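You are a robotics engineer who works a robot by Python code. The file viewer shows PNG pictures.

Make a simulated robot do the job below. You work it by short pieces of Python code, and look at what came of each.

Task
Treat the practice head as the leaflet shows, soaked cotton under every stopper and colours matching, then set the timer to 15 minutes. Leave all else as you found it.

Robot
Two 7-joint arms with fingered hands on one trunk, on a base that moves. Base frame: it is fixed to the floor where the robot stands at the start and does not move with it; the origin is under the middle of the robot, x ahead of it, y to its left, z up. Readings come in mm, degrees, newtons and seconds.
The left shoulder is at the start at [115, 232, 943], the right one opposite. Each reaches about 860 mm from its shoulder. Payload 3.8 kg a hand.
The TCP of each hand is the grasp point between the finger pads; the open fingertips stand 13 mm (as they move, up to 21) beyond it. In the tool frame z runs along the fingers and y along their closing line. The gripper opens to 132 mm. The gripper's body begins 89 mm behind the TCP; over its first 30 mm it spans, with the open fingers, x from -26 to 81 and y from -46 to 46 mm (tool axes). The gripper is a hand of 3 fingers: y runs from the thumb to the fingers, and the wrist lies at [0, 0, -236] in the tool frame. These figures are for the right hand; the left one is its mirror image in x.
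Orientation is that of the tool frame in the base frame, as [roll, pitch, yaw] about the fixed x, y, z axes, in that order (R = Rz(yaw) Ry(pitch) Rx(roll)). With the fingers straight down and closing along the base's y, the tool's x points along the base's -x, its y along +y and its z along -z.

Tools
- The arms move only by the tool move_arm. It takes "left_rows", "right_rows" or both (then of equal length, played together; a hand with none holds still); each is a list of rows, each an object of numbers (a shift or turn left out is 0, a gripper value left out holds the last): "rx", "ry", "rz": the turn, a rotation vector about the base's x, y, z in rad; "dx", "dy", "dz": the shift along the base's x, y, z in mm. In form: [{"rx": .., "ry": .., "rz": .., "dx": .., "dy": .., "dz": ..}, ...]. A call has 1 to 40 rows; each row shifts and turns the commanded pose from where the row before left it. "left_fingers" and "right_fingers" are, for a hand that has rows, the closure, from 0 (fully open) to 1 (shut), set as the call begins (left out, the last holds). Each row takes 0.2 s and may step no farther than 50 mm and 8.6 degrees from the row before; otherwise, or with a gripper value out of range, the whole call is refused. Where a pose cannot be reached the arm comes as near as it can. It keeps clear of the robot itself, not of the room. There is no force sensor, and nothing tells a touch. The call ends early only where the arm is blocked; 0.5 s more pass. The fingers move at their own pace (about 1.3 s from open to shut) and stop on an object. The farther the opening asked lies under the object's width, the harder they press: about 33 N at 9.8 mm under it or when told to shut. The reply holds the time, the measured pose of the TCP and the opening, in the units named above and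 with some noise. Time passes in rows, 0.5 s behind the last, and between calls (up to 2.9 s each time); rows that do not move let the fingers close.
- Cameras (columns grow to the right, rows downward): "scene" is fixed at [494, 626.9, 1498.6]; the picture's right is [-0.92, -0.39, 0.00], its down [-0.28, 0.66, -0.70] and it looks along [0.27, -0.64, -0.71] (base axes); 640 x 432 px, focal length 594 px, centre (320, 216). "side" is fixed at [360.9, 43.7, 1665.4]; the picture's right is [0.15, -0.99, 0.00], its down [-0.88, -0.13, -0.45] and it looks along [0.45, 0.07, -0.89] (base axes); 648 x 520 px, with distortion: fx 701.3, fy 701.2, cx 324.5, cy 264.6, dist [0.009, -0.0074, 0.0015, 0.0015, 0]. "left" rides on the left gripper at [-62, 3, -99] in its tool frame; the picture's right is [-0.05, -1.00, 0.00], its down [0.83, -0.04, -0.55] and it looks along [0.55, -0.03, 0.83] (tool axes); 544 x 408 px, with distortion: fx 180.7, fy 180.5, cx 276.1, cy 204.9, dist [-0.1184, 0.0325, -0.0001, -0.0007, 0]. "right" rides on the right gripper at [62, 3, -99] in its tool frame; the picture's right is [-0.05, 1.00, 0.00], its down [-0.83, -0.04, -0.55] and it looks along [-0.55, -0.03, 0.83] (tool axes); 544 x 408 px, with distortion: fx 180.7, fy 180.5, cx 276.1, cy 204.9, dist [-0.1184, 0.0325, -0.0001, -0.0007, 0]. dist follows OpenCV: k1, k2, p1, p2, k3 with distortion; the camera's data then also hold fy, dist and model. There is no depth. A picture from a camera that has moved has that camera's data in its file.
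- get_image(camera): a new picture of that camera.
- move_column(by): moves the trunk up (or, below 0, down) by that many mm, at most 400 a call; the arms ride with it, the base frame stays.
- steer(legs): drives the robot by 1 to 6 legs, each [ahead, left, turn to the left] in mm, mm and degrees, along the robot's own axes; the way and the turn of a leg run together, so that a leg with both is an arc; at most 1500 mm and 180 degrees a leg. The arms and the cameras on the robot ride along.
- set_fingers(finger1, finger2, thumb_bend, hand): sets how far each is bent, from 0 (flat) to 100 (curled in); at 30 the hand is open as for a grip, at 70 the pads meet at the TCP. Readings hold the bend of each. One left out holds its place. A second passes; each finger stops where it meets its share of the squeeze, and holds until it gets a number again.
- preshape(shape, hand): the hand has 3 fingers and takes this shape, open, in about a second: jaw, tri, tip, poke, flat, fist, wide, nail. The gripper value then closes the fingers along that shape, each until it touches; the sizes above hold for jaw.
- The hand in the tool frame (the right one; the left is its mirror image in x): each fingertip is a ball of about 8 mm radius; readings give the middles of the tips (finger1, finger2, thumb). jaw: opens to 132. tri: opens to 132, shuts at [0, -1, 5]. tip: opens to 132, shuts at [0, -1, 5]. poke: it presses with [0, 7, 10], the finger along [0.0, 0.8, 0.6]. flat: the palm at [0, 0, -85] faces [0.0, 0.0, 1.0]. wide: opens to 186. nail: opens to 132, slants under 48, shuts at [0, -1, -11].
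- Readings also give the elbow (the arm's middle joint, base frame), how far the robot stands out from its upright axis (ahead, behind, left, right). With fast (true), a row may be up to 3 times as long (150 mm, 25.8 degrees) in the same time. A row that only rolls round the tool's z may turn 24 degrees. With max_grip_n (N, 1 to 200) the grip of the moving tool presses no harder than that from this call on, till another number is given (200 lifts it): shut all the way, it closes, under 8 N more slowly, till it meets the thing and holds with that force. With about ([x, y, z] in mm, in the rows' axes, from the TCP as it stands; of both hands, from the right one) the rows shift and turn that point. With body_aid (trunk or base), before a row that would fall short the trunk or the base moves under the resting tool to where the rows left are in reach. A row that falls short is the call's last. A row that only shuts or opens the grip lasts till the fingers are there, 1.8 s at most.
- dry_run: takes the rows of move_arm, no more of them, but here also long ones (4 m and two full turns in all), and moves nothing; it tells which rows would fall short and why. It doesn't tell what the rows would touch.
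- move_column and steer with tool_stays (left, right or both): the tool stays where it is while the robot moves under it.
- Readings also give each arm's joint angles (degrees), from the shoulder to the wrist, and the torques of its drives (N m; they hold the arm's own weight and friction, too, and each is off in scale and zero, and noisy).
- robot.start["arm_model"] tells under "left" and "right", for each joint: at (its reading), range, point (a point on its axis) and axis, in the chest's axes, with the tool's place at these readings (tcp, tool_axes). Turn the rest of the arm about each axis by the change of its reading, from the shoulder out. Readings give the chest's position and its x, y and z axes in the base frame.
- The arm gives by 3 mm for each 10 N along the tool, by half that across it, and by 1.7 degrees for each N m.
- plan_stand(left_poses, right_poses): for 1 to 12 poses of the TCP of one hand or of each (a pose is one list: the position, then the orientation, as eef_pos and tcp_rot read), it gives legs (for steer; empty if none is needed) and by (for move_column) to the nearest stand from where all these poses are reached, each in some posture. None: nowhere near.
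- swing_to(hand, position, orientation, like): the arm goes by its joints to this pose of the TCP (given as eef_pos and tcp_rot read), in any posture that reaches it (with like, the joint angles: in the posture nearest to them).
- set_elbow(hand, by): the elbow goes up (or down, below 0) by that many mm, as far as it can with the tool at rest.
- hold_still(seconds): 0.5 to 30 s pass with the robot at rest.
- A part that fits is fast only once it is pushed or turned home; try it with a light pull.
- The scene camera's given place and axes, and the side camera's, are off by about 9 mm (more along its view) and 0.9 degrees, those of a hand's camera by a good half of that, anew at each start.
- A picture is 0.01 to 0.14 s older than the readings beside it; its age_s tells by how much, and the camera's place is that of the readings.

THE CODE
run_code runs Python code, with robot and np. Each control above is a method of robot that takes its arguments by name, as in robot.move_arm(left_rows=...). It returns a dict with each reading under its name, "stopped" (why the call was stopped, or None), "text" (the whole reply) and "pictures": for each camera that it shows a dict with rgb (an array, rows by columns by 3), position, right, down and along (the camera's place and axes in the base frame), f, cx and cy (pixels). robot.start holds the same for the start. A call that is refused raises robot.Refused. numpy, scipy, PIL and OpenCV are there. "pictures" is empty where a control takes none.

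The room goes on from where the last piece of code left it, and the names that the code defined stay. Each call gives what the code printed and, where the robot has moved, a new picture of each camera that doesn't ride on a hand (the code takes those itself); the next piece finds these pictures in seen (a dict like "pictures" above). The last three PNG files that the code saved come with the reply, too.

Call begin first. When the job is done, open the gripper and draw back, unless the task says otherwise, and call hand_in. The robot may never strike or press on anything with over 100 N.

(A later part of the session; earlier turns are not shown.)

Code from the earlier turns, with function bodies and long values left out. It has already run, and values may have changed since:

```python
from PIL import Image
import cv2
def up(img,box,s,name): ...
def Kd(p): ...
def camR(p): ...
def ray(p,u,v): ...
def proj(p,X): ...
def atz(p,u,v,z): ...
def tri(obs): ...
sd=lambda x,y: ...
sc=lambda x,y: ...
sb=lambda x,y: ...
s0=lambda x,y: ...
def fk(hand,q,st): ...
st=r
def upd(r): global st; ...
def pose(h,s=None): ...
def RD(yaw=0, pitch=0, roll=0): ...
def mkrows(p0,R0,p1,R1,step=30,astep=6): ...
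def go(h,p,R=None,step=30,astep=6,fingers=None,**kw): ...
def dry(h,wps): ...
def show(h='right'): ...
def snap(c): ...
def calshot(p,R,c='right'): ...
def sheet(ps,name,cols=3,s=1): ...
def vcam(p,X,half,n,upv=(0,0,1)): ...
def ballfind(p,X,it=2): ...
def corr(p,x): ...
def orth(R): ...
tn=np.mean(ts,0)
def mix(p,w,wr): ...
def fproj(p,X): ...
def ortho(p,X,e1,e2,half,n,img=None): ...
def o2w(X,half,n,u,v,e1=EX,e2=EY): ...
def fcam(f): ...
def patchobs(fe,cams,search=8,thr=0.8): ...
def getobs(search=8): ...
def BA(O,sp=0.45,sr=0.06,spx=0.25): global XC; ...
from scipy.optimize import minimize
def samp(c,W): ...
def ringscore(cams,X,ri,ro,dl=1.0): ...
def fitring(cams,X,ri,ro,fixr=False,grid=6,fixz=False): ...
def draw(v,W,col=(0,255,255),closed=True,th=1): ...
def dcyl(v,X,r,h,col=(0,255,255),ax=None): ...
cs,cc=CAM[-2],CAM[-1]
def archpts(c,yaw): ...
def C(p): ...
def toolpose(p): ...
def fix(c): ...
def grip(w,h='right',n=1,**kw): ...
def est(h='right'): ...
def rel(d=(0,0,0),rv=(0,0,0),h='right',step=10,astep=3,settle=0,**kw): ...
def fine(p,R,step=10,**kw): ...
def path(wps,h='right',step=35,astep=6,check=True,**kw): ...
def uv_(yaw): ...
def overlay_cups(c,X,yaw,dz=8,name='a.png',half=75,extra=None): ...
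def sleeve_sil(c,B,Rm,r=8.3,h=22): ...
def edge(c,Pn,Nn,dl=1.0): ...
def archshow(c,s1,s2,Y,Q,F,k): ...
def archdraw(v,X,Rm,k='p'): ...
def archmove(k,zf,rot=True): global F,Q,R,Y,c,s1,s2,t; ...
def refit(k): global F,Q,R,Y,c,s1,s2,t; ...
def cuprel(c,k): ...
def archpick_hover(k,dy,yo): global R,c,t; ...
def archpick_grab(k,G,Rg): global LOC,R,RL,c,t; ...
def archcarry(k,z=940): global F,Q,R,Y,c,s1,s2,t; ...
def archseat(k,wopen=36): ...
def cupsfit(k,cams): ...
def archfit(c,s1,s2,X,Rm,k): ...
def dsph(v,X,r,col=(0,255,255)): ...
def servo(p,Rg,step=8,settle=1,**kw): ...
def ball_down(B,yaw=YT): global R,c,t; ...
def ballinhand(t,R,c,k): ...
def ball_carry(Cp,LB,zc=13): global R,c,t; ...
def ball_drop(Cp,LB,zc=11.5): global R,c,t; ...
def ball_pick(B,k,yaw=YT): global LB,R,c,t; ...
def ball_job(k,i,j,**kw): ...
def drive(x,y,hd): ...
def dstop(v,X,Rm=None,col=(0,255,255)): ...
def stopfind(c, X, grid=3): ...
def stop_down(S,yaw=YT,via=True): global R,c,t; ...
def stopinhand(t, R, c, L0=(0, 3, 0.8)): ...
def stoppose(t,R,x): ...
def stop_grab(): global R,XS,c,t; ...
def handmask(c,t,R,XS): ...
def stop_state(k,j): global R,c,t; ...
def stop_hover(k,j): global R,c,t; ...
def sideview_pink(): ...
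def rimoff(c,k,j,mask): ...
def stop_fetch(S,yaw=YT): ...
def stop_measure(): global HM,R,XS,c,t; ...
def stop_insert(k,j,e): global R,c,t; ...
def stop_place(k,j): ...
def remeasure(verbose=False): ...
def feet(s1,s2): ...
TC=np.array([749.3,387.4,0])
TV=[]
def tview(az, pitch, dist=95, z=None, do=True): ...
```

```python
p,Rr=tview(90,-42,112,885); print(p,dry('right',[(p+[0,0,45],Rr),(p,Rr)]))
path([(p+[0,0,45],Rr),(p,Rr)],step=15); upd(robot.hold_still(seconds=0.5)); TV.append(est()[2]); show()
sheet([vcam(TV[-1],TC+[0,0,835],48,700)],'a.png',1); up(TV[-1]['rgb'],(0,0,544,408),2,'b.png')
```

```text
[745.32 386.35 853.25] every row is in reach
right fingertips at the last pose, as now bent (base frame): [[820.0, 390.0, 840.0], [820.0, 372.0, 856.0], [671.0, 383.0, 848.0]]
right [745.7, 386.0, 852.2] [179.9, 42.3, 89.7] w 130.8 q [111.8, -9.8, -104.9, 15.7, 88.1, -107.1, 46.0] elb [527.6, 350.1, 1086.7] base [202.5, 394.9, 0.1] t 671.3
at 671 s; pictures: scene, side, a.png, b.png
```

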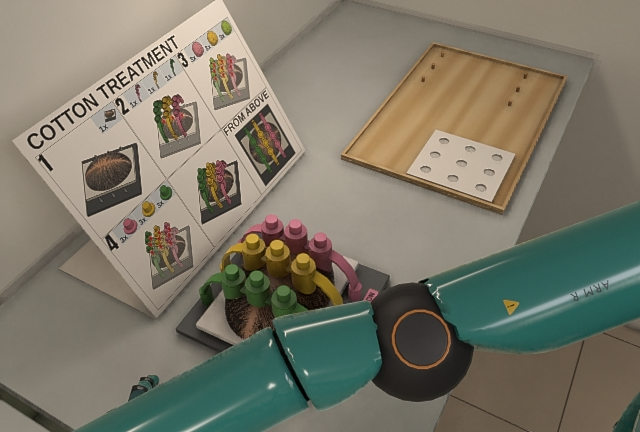

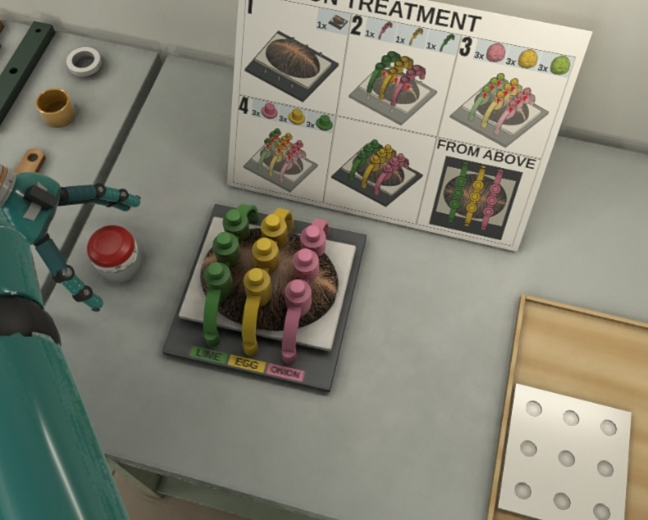

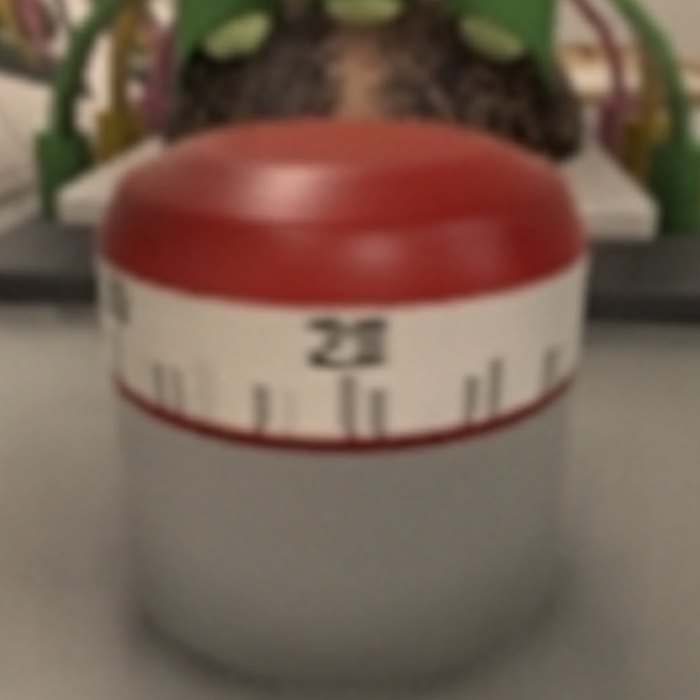

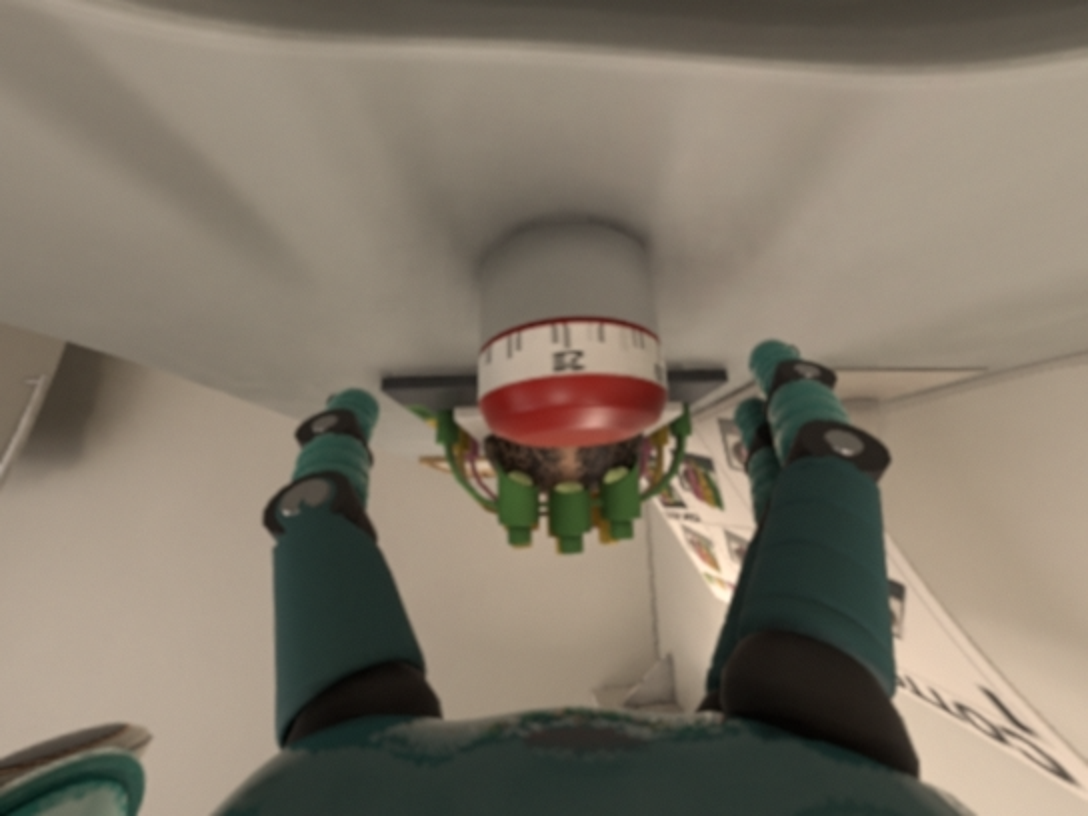

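```python
p,Rr=pose('right')
path([(p+[0,0,60],Rr),([720,390,950],RD(-45,-30)),([640,300,1000],RD(0,-10)),([560,130,1010],RD(0))]); show()
drive(265,400,0)
tnl=np.array([-62.,3,-99])
def tviewL(az,pitch,dist,z):
    Rr=RD(az,pitch); off=Rr.apply(tnl)
    cam=TC+np.array([np.cos(np.radians(az)),np.sin(np.radians(az)),0])*dist; cam[2]=z
    return cam-off,Rr
for az,pit,dist,z in ((-28,25,100,925),(-10,30,100,915),(0,35,105,900),(-20,35,105,900)):
    p,Rr=tviewL(az,pit,dist,z); print(az,p,p+Rr.apply([0,0,-236]),dry('left',[([640,600,980],RD(0)),(p*[1,1,0]+[0,0,950],Rr),(p,Rr)]))
```

```text
right [560.1, 128.3, 1011.4] [179.6, -0.3, -180.0] w 130.8 q [117.1, 95.0, -78.5, 131.2, 112.2, -88.8, -28.2] elb [397.6, -121.6, 1241.2] base [202.5, 394.9, 0.1] t 676.7
right [623.4, 134.1, 1011.1] [180.0, -0.2, -179.8] w 130.8 q [117.1, 94.8, -78.5, 131.0, 112.1, -88.9, -28.0] elb [459.1, -114.2, 1240.7] base [264.1, 397.3, 0.2] t 678.0
-28 [749.63 383.83 861.48] [ 837.69  337.   1075.37] every row is in reach
left fingertips at the last pose, as now bent (base frame): [[791.0, 446.0, 852.0], [772.0, 456.0, 862.0], [712.0, 319.0, 858.0]]
-10 [745.63 385.   860.26] [ 861.84  364.51 1064.65] every row is in reach
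left fingertips at the last pose, as now bent (base frame): [[765.0, 457.0, 850.0], [745.0, 461.0, 862.0], [730.0, 312.0, 857.0]]
0 [746.73 384.4  854.47] [ 882.09  384.4  1047.79] every row is in reach
left fingertips at the last pose, as now bent (base frame): [[753.0, 459.0, 844.0], [733.0, 459.0, 858.0], [743.0, 310.0, 852.0]]
-20 [745.86 385.46 854.47] [ 873.06  339.16 1047.79] every row is in reach
left fingertips at the last pose, as now bent (base frame): [[777.0, 453.0, 844.0], [758.0, 460.0, 858.0], [717.0, 317.0, 852.0]]
at 678 s; pictures: scene, side
```

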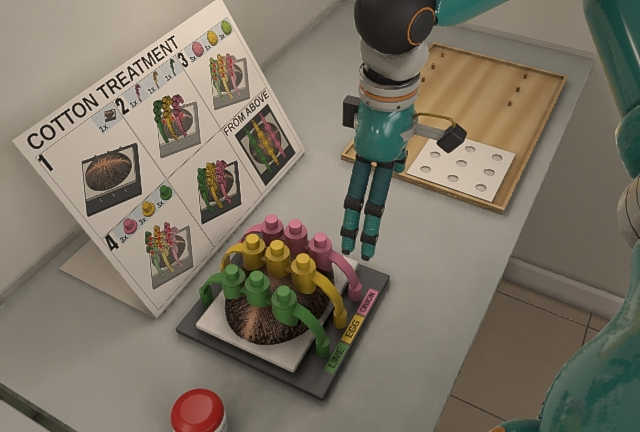

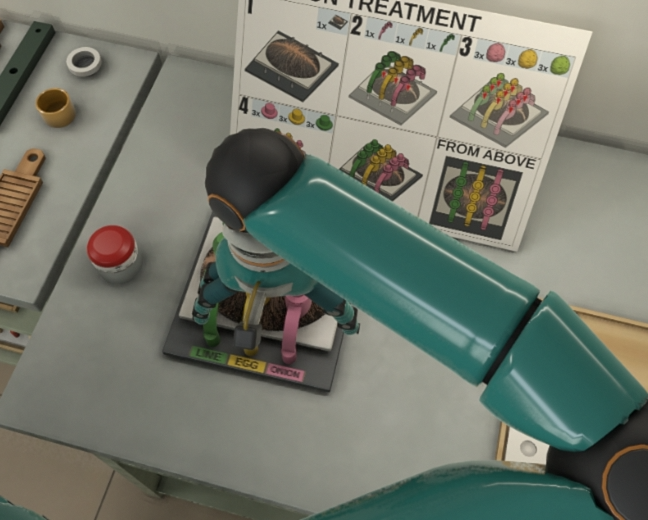

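```python
p,Rr=tviewL(-20,35,105,900)
path([([640,600,980],RD(0)),(p*[1,1,0]+[0,0,950],Rr)],h='left'); show('left')
path([(p,Rr)],h='left',step=15); upd(robot.hold_still(seconds=0.5)); show('left')
L1=snap('left'); sheet([vcam(L1,TC+[0,0,835],48,700)],'a.png',1); up(L1['rgb'],(0,0,544,408),2,'b.png')
```

```text
left [745.2, 390.4, 949.6] [-180.0, -34.9, 159.9] w 131.9 q [121.3, 10.3, -105.5, 31.1, -44.0, 113.4, -66.8] elb [632.3, 522.5, 1172.9] base [264.3, 397.4, 0.2] t 681.7
left [744.8, 382.6, 854.3] [-180.0, -34.9, 159.9] w 131.9 q [110.3, -1.8, -102.7, 10.9, -55.1, 113.0, -75.2] elb [611.8, 479.8, 1090.3] base [264.3, 397.3, 0.2] t 684.2
at 684 s; pictures: scene, side, a.png, b.png
```

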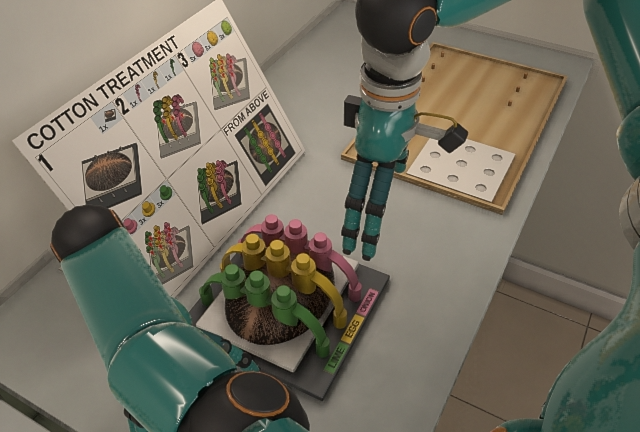

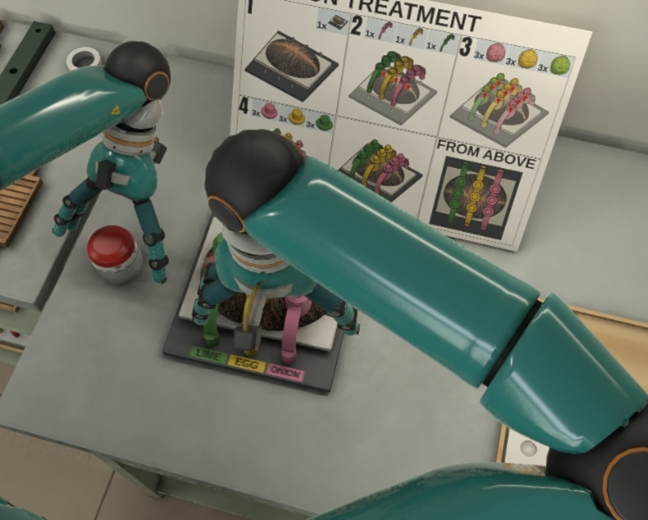

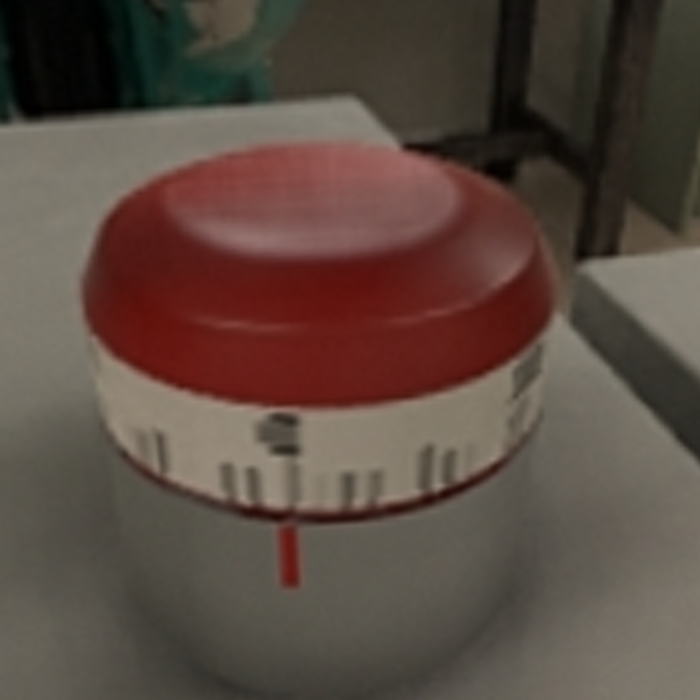

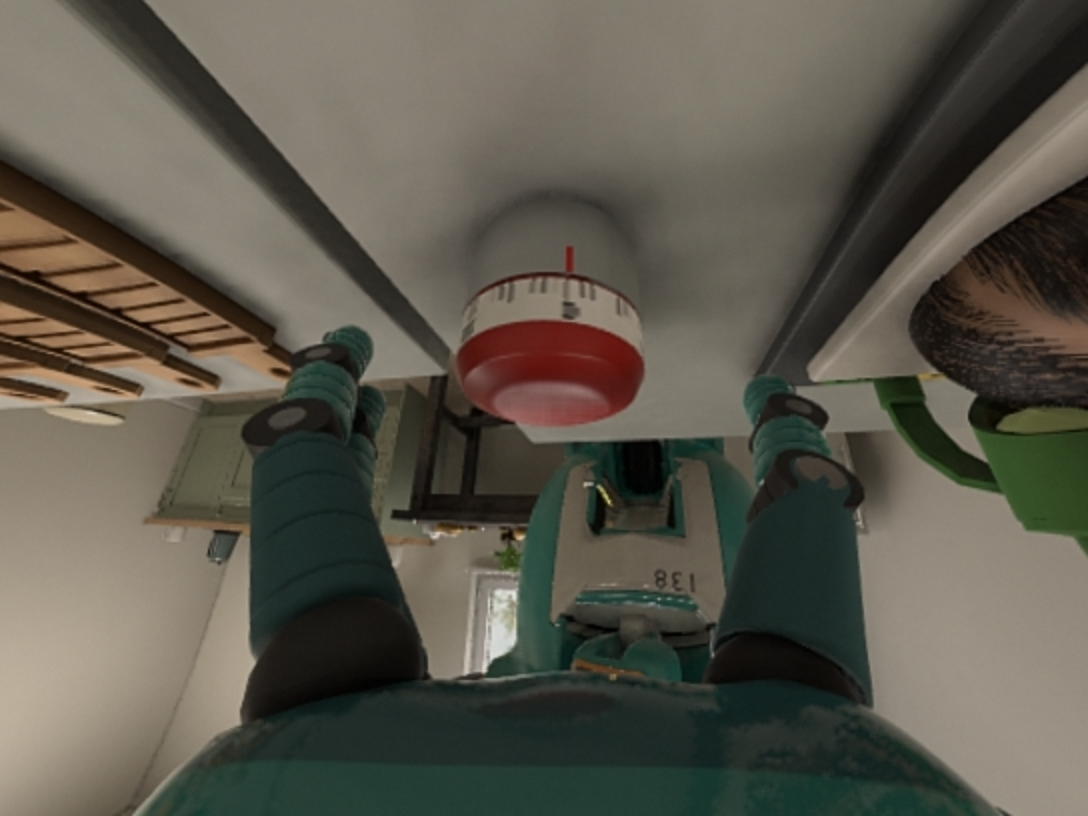

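```python
def cylsil(c,X,r,z0,z1):
    w=np.asarray(c['position'])-X; w[2]=0; D=np.linalg.norm(w); w/=D; s=np.array([-w[1],w[0],0]); a=np.arccos(r/D); Pn=[];Nn=[]
    for k in(-1,1):
        n=np.cos(a)*w+k*np.sin(a)*s
        for z in np.linspace(z0,z1,8): Pn.append(np.r_[X[:2],z]+r*n); Nn.append(n)
    return np.array(Pn),np.array(Nn)
def ringarc(c,X,r,z):
    w=np.asarray(c['position'])-X; az=np.arctan2(w[1],w[0])+np.radians(np.linspace(-55,55,15))
    return np.c_[X[0]+r*np.cos(az),X[1]+r*np.sin(az),z+0*az],np.tile([0,0,1.],(15,1))
tvs=[TV[1],TV[2],TV[3],TV[4]]
def ft(x):
    X=np.r_[x[:2],0]
    return -sum(edge(q,*cylsil(q,X,x[2],x[3]-1,x[3]+4))+edge(q,*ringarc(q,X,x[2],x[3])) for q in tvs)
x=np.array([749.3,387.4,31,851.]); x[3]=min((ft(np.r_[x[:3],z]),z) for z in np.arange(845,857))[1]
r=minimize(ft,x,method='Nelder-Mead',options=dict(initial_simplex=np.r_[[x],x+np.eye(4)])); print(r.x); TC=np.r_[r.x[:2],0]; TR=r.x[2]; TZ=r.x[3]
def unroll(c,az0,span=75,z0=805,z1=868,X=None,s=8):
    X=TC if X is None else X
    az=np.radians(az0+np.arange(-span*s,span*s+1)/s); z=np.arange(z1,z0,-1/12)
    A,Z=np.meshgrid(az,z); W=np.stack([X[0]+TR*np.cos(A),X[1]+TR*np.sin(A),Z],-1)
    uv=fproj(c,W.reshape(-1,3)).reshape(*A.shape,2).astype(np.float32); im=cv2.remap(c['rgb'],uv[...,0],uv[...,1],cv2.INTER_CUBIC)
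    for a in range(int(np.ceil((az0-span)/10)*10),int(az0+span),10):
        u=int((a-az0+span)*s); cv2.line(im,(u,0),(u,22),(0,255,255),1); cv2.putText(im,str(a),(u-14,40),0,0.5,(0,255,255),1)
    return im
# left camera: position correction from the timer itself
def fixleft(L):
    def f(d):
        q=dict(L); q['position']=np.array(L['position'])+d
        if 'sp' not in L: samp(L,np.zeros((1,3)))
        q['sp']=L['sp']
        return -(edge(q,*cylsil(q,TC,TR,TZ-12,TZ+3))+edge(q,*ringarc(q,TC,TR,TZ))+0.5*edge(q,*ringarc(q,TC,TR,TZ-15.5)))
    g=np.arange(-8,8.1,2); d0=np.array(min((f(np.array([a,b,c_])),a,b,c_) for a in g for b in g for c_ in g)[1:])
    r=minimize(f,d0,method='Nelder-Mead',options=dict(initial_simplex=np.r_[[d0],d0+np.eye(3)])); q=dict(L); q['position']=np.array(L['position'])+r.x; print('left off',r.x); return q
L1c=fixleft(L1)
Image.fromarray(np.vstack([unroll(L1c,-20,z0=815,z1=860),unroll(TV[4],90,z0=828,z1=860),unroll(TV[2],180,z0=828,z1=860)])).save('a.png')
```

```text
[750.17 387.37  29.88 851.07]
left off [3.56 3.3  5.82]
at 684 s; pictures: a.png
```

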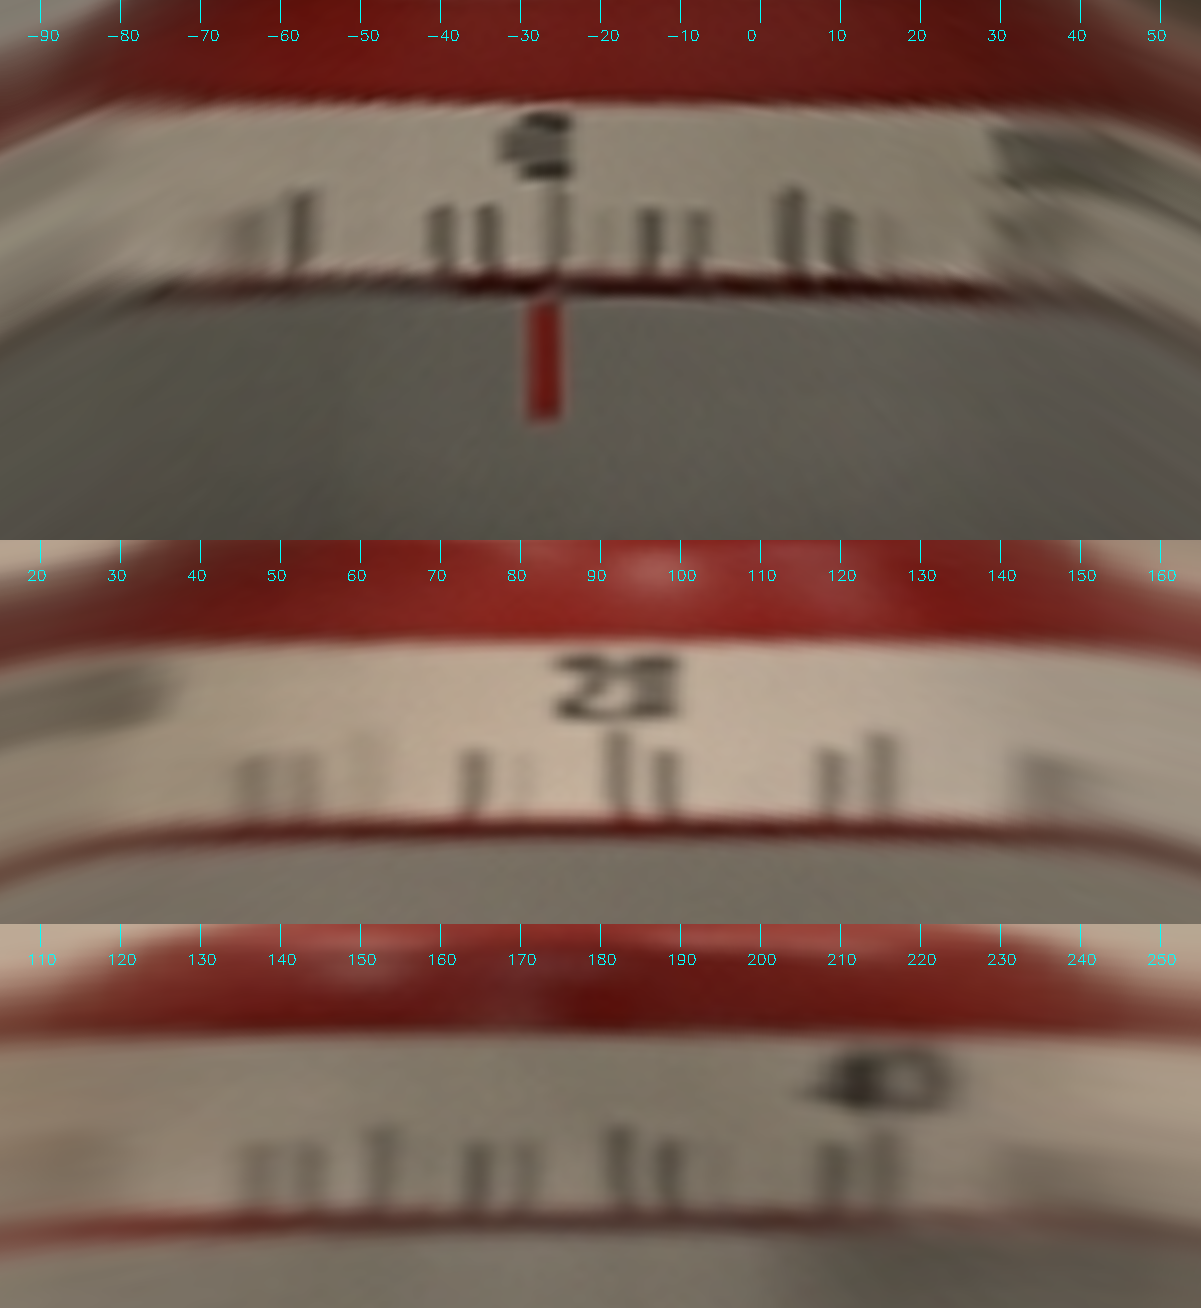

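```python
def goL(p,Rg,step=8):
    p0,R0=pose('left'); rel(np.array(p)-p0,np.degrees((Rg*R0.inv()).as_rotvec()),h='left',step=step,settle=1)
p,Rr=pose('left'); Y0=17
print(dry('left',[(p+[0,0,60],Rr),(TC+[0,0,915],RD(Y0)),(TC+[0,0,851],RD(Y0)),(TC+[0,0,851],RD(Y0-47)),(TC+[0,0,851],RD(Y0-95))]))
path([(p+[0,0,60],Rr),(TC+[0,0,915],RD(Y0))],h='left',step=20); grip(80,h='left')
GT=TC-1.2*uv_(Y0)[1]+[0,0,852]
goL(GT+[0,0,30],RD(Y0)); goL(GT+[0,0,8],RD(Y0)); goL(GT,RD(Y0),4); show('left'); print(st['left_fingertips'])
L2=snap('left')
sheet([vcam(L2,TC+[0,0,835],60,750),vcam(fix('side'),TC+[0,0,850],70,750)],'a.png',2)
```

```text
every row is in reach
left fingertips at the last pose, as now bent (base frame): [[826.0, 391.0, 846.0], [821.0, 414.0, 846.0], [677.0, 371.0, 848.0]]
left [751.3, 386.7, 851.9] [180.0, 0.0, -163.2] w 79.1 q [125.4, 31.2, -109.7, 87.1, -67.9, 60.3, -1.1] elb [645.2, 626.8, 1227.8] base [264.3, 397.3, 0.2] t 692.2
[[-12.0, 48.2, 6.0], [12.0, 48.3, 5.6], [0.5, -49.0, 4.2]]
at 692 s; pictures: scene, side, a.png
```

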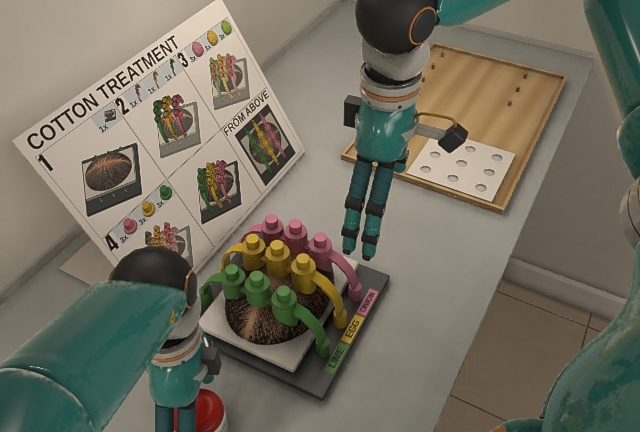

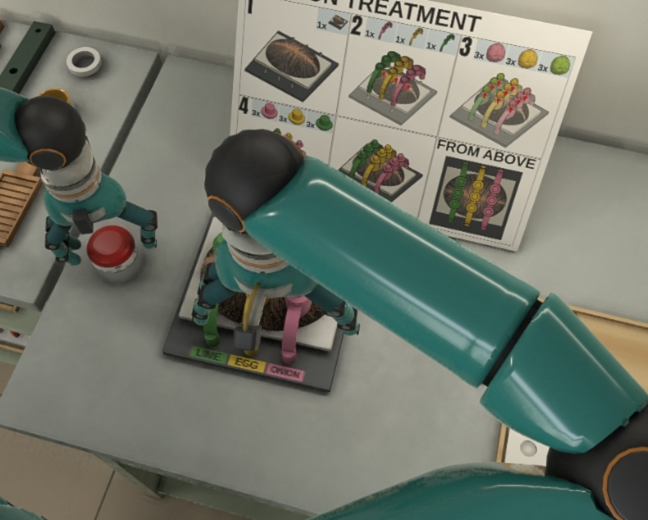

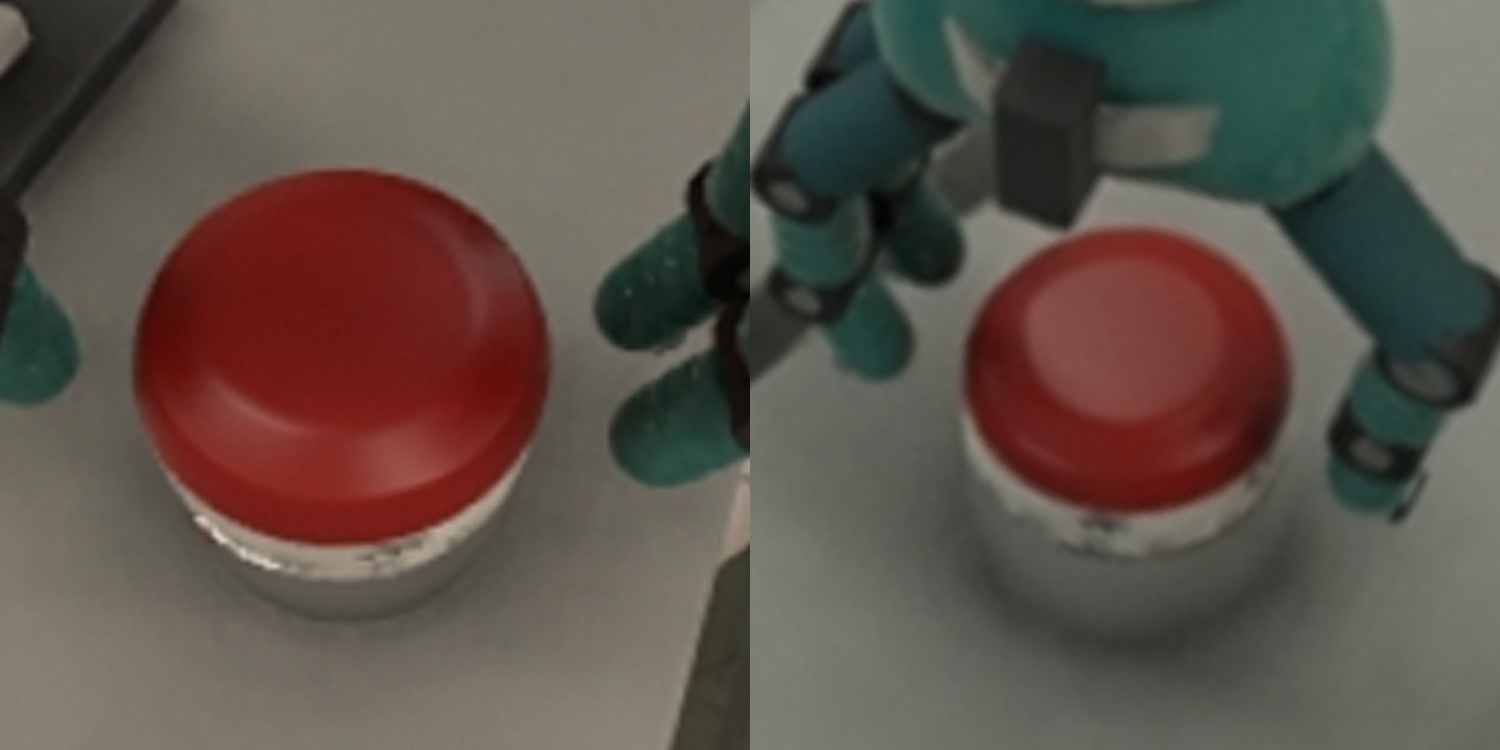

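```python
rel([-0.8,0.4,0],h='left'); grip(0,h='left',max_grip_n=22); upd(robot.hold_still(seconds=0.6)); show('left'); print(st['left_fingertips'],st['left_joint torques'])
rel([0,0,-3],h='left',step=1.5,settle=1); show('left'); print(st['left_joint torques'])
La=snap('left'); sa=fix('side')
def turnL(deg,per=4):
    p0,_=pose('left'); ab=(TC-p0)*[1,1,0]; n=int(np.ceil(abs(deg)/per))
    upd(robot.move_arm(left_rows=[dict(rz=np.radians(deg)/n)]*n+[{}],about=ab.tolist())); show('left'); print(st['left_joint torques'])
turnL(-25)
Lb=snap('left'); sb_=fix('side')
def gain(v): v['rgb']=np.clip(v['rgb']*1.6,0,255).astype(np.uint8); return v
sheet([gain(vcam(q,TC+[0,0,835],45,700)) for q in (La,Lb)]+[vcam(q,TC+[0,0,840],50,700) for q in (sa,sb_)],'a.png',2)
```

```text
left [750.0, 386.8, 851.4] [180.0, 0.0, -163.2] w 53.0 q [125.5, 31.3, -109.8, 87.5, -68.0, 60.2, -0.8] elb [643.5, 629.3, 1227.6] base [264.3, 397.3, 0.2] t 695.1
[[-12.6, 34.2, 5.4], [12.8, 35.0, 5.5], [0.6, -36.4, 4.3]] [21.94, 7.02, 3.88, -3.06, 0.01, -0.05, -0.01]
left [750.8, 386.4, 851.0] [180.0, 0.0, -163.2] w 53.0 q [125.4, 31.2, -109.8, 87.4, -68.1, 60.1, -0.8] elb [644.1, 627.5, 1226.8] base [264.3, 397.3, 0.2] t 695.8
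[18.86, 5.43, 3.08, -3.02, -0.06, -0.15, -0.02]
left [750.6, 386.3, 850.8] [179.9, 0.0, 172.0] w 53.0 q [123.4, 31.7, -107.3, 87.2, -70.2, 61.9, -25.1] elb [646.2, 631.2, 1216.9] base [264.3, 397.3, 0.2] t 697.6
[17.53, 5.36, 2.93, -2.12, -0.25, -0.29, -0.09]
at 698 s; pictures: scene, side, a.png
```

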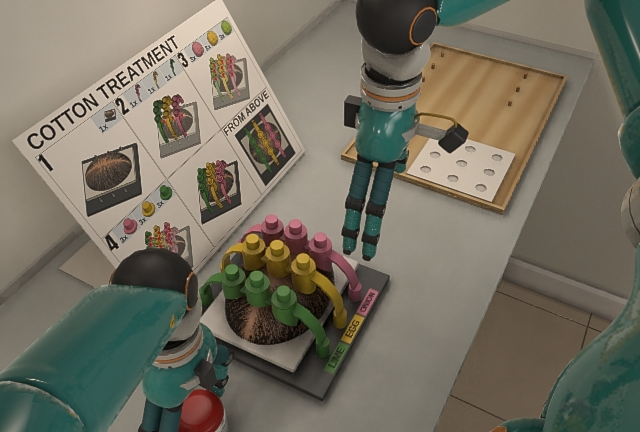

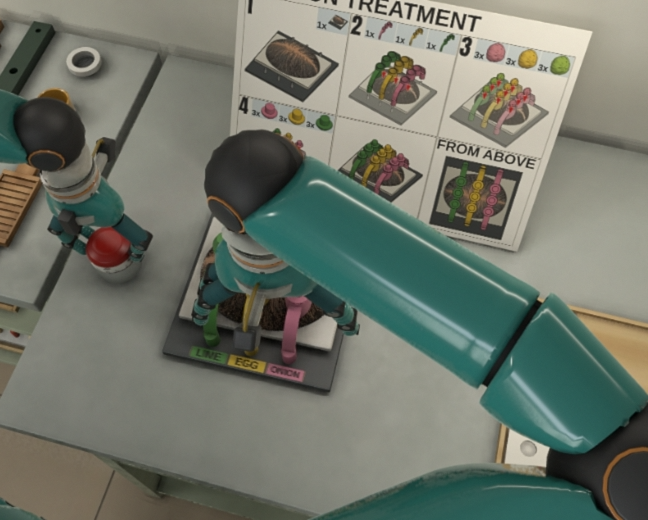

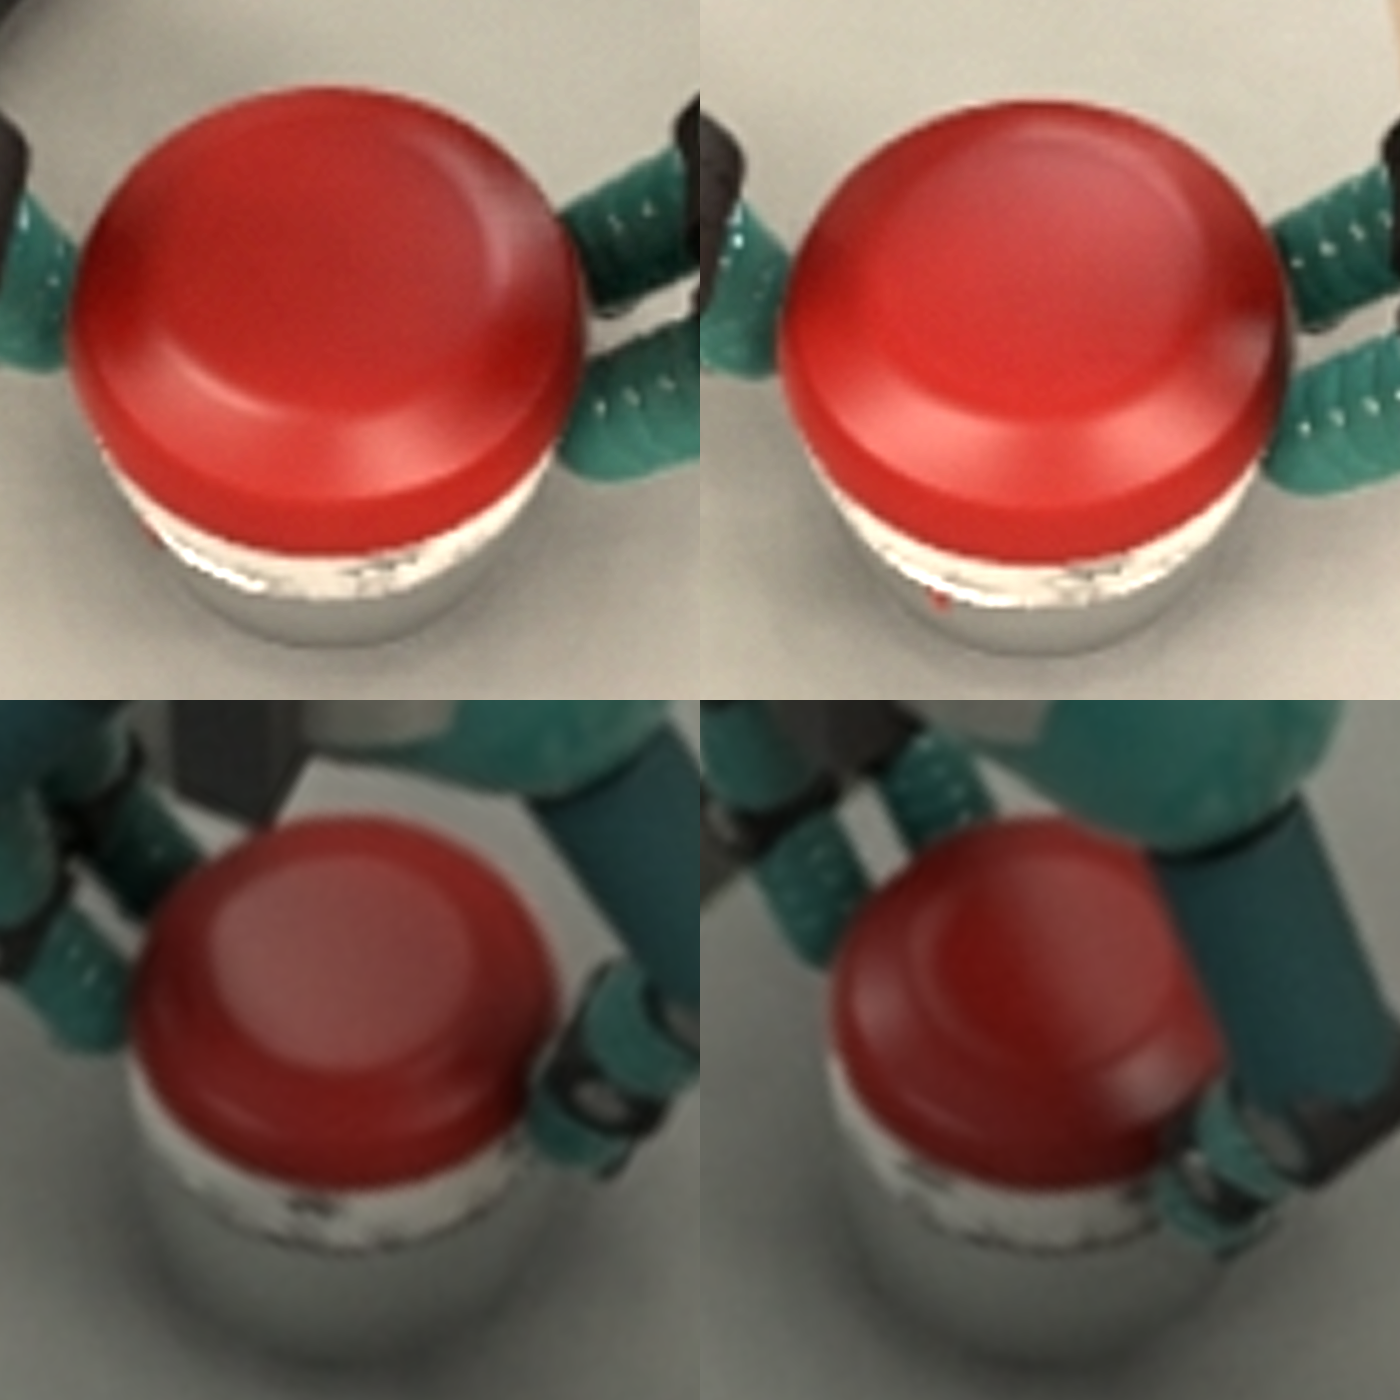

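```python
turnL(-66.5)
Lc_=snap('left')
def steep(L,az0):
    # camera position fitted on the cap's outline, then unrolled
    samp(L,np.zeros((1,3)))
    def f(d):
        q=dict(L); q['position']=np.array(L['position'])+[d[0],d[1],5.8]
        w=q['position']-TC; az=np.arctan2(w[1],w[0])+np.radians(np.linspace(-50,50,21)); n=np.c_[np.cos(az),np.sin(az),0*az]
        az2=np.arctan2(w[1],w[0])+np.radians(np.r_[np.linspace(110,250,21)]); n2=np.c_[np.cos(az2),np.sin(az2),0*az2]
        return -(edge(q,TC+30.3*n+[0,0,TZ],n,0.7)+edge(q,TC+28.5*n2+[0,0,858],n2))
    g=np.arange(-7,7.1,1); d0=np.array(min((f([a,b]),a,b) for a in g for b in g)[1:]); d=minimize(f,d0,method='Nelder-Mead',options=dict(initial_simplex=np.r_[[d0],d0+np.eye(2)*.5])).x
    q=dict(L); q['position']=np.array(L['position'])+[d[0],d[1],5.8]; print(d)
    return np.clip(unroll(q,az0,z0=820,z1=855)*1.4,0,255).astype(np.uint8)
Image.fromarray(np.vstack([steep(La,17),steep(Lb,-8),steep(Lc_,-74.5)])).save('a.png')
sheet([gain(vcam(Lc_,TC+[0,0,835],45,700)),vcam(fix('side'),TC+[0,0,840],50,700)],'b.png',2)
```

```text
left [750.4, 386.3, 851.0] [-179.8, 0.1, 105.7] w 53.0 q [119.5, 33.1, -101.1, 87.7, -75.3, 66.4, -89.6] elb [651.0, 644.7, 1198.6] base [264.3, 397.3, 0.2] t 701.2
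[19.13, 5.86, 3.72, -1.96, 0.05, -0.3, -0.11]
[-1.1   2.36]
[-1.39  1.73]
[3.55 2.58]
at 701 s; pictures: scene, side, a.png, b.png
```

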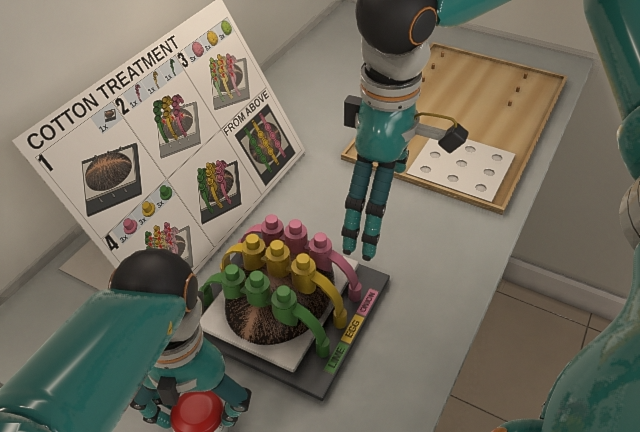

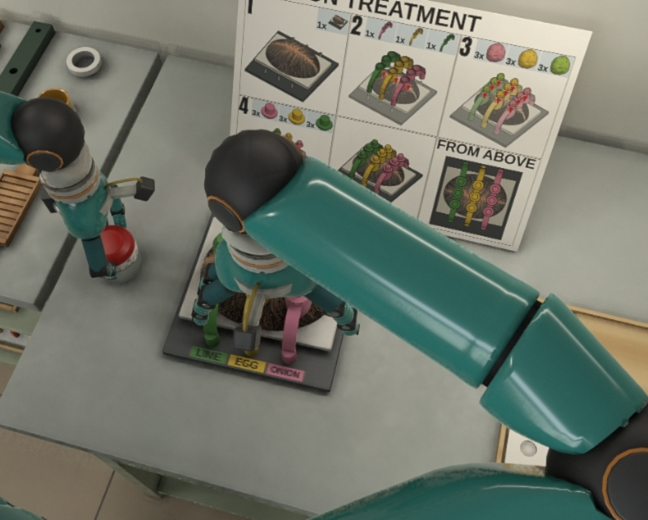

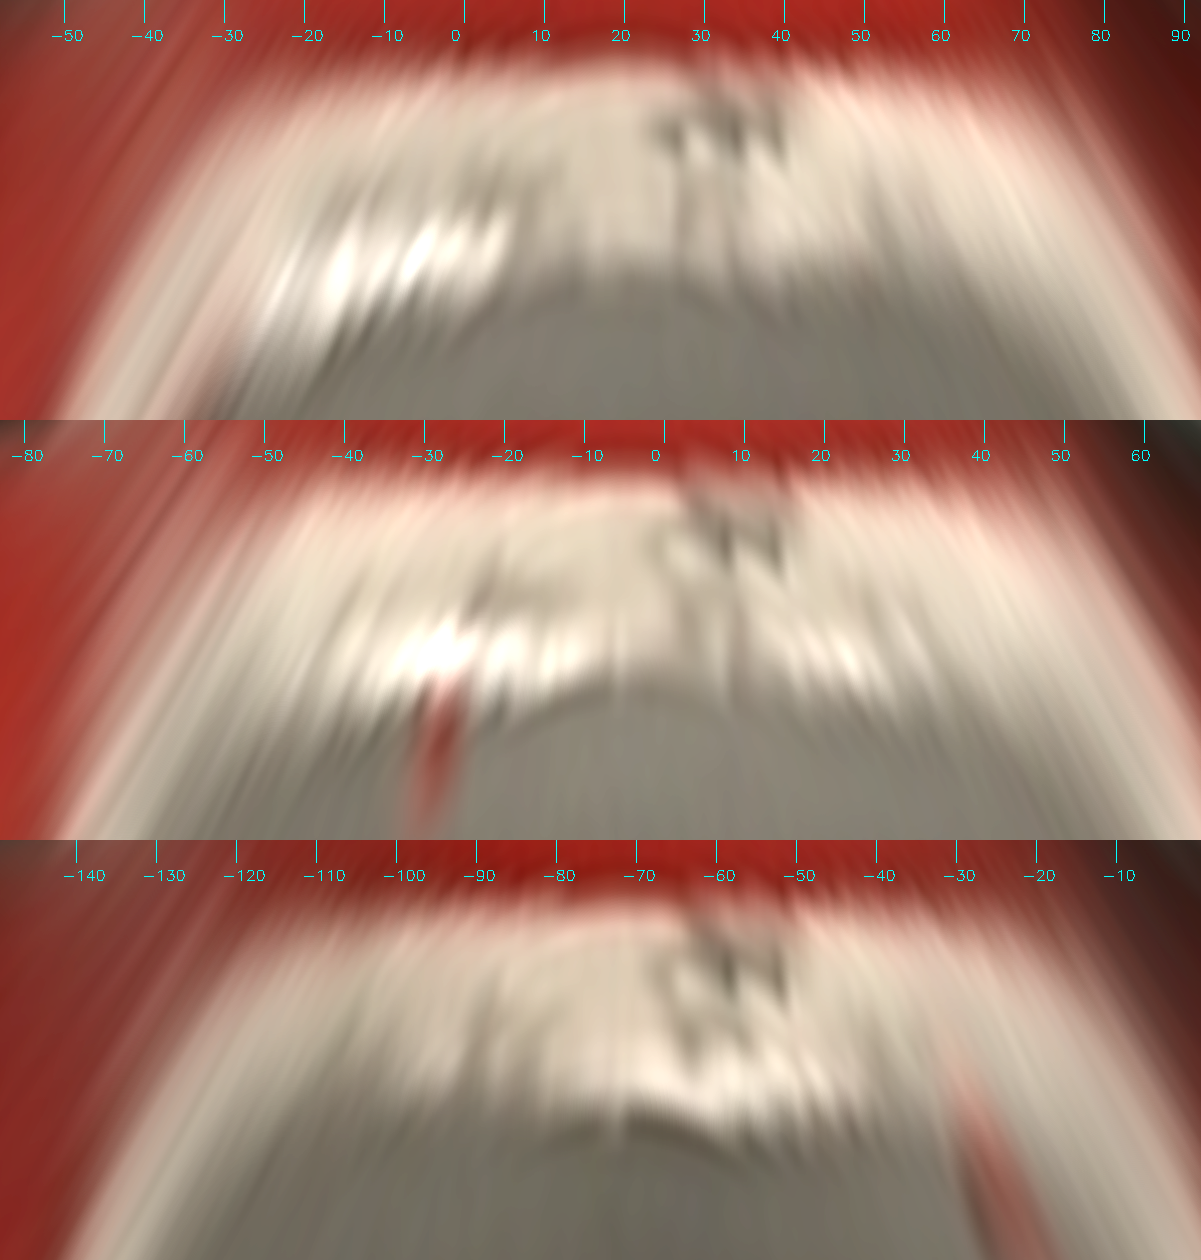

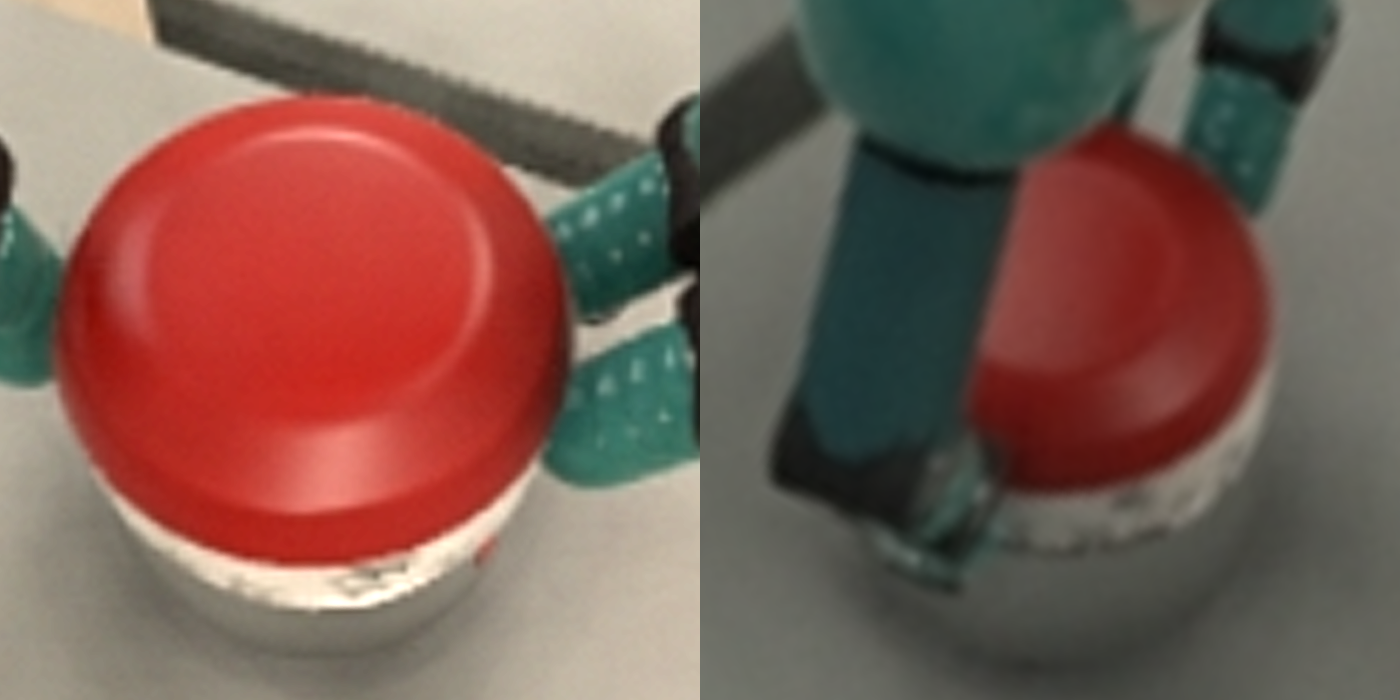

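```python
rel([0,0,2.5],h='left',step=2.5); grip(95,h='left',n=3); rel([0,0,60],h='left',step=20); grip(132,h='left')
p,Rr=tviewL(-22,35,105,900)
path([(p+[0,0,62],Rr),(p,Rr)],h='left',step=20,astep=8); upd(robot.hold_still(seconds=0.5)); show('left')
L3=snap('left'); L3c=fixleft(L3)
Image.fromarray(np.clip(unroll(L3c,-22,z0=815,z1=860)*1.4,0,255).astype(np.uint8)).save('a.png')
sheet([gain(vcam(L3,TC+[0,0,835],48,700))],'b.png',1)
```

```text
left [743.8, 385.8, 854.6] [-179.7, -35.1, 157.3] w 131.1 q [111.6, 0.6, -107.4, 17.0, -50.3, 111.0, -75.2] elb [618.7, 490.0, 1101.1] base [264.3, 397.3, 0.2] t 709.1
left off [2.33 3.77 4.28]
at 709 s; pictures: scene, side, a.png, b.png
```

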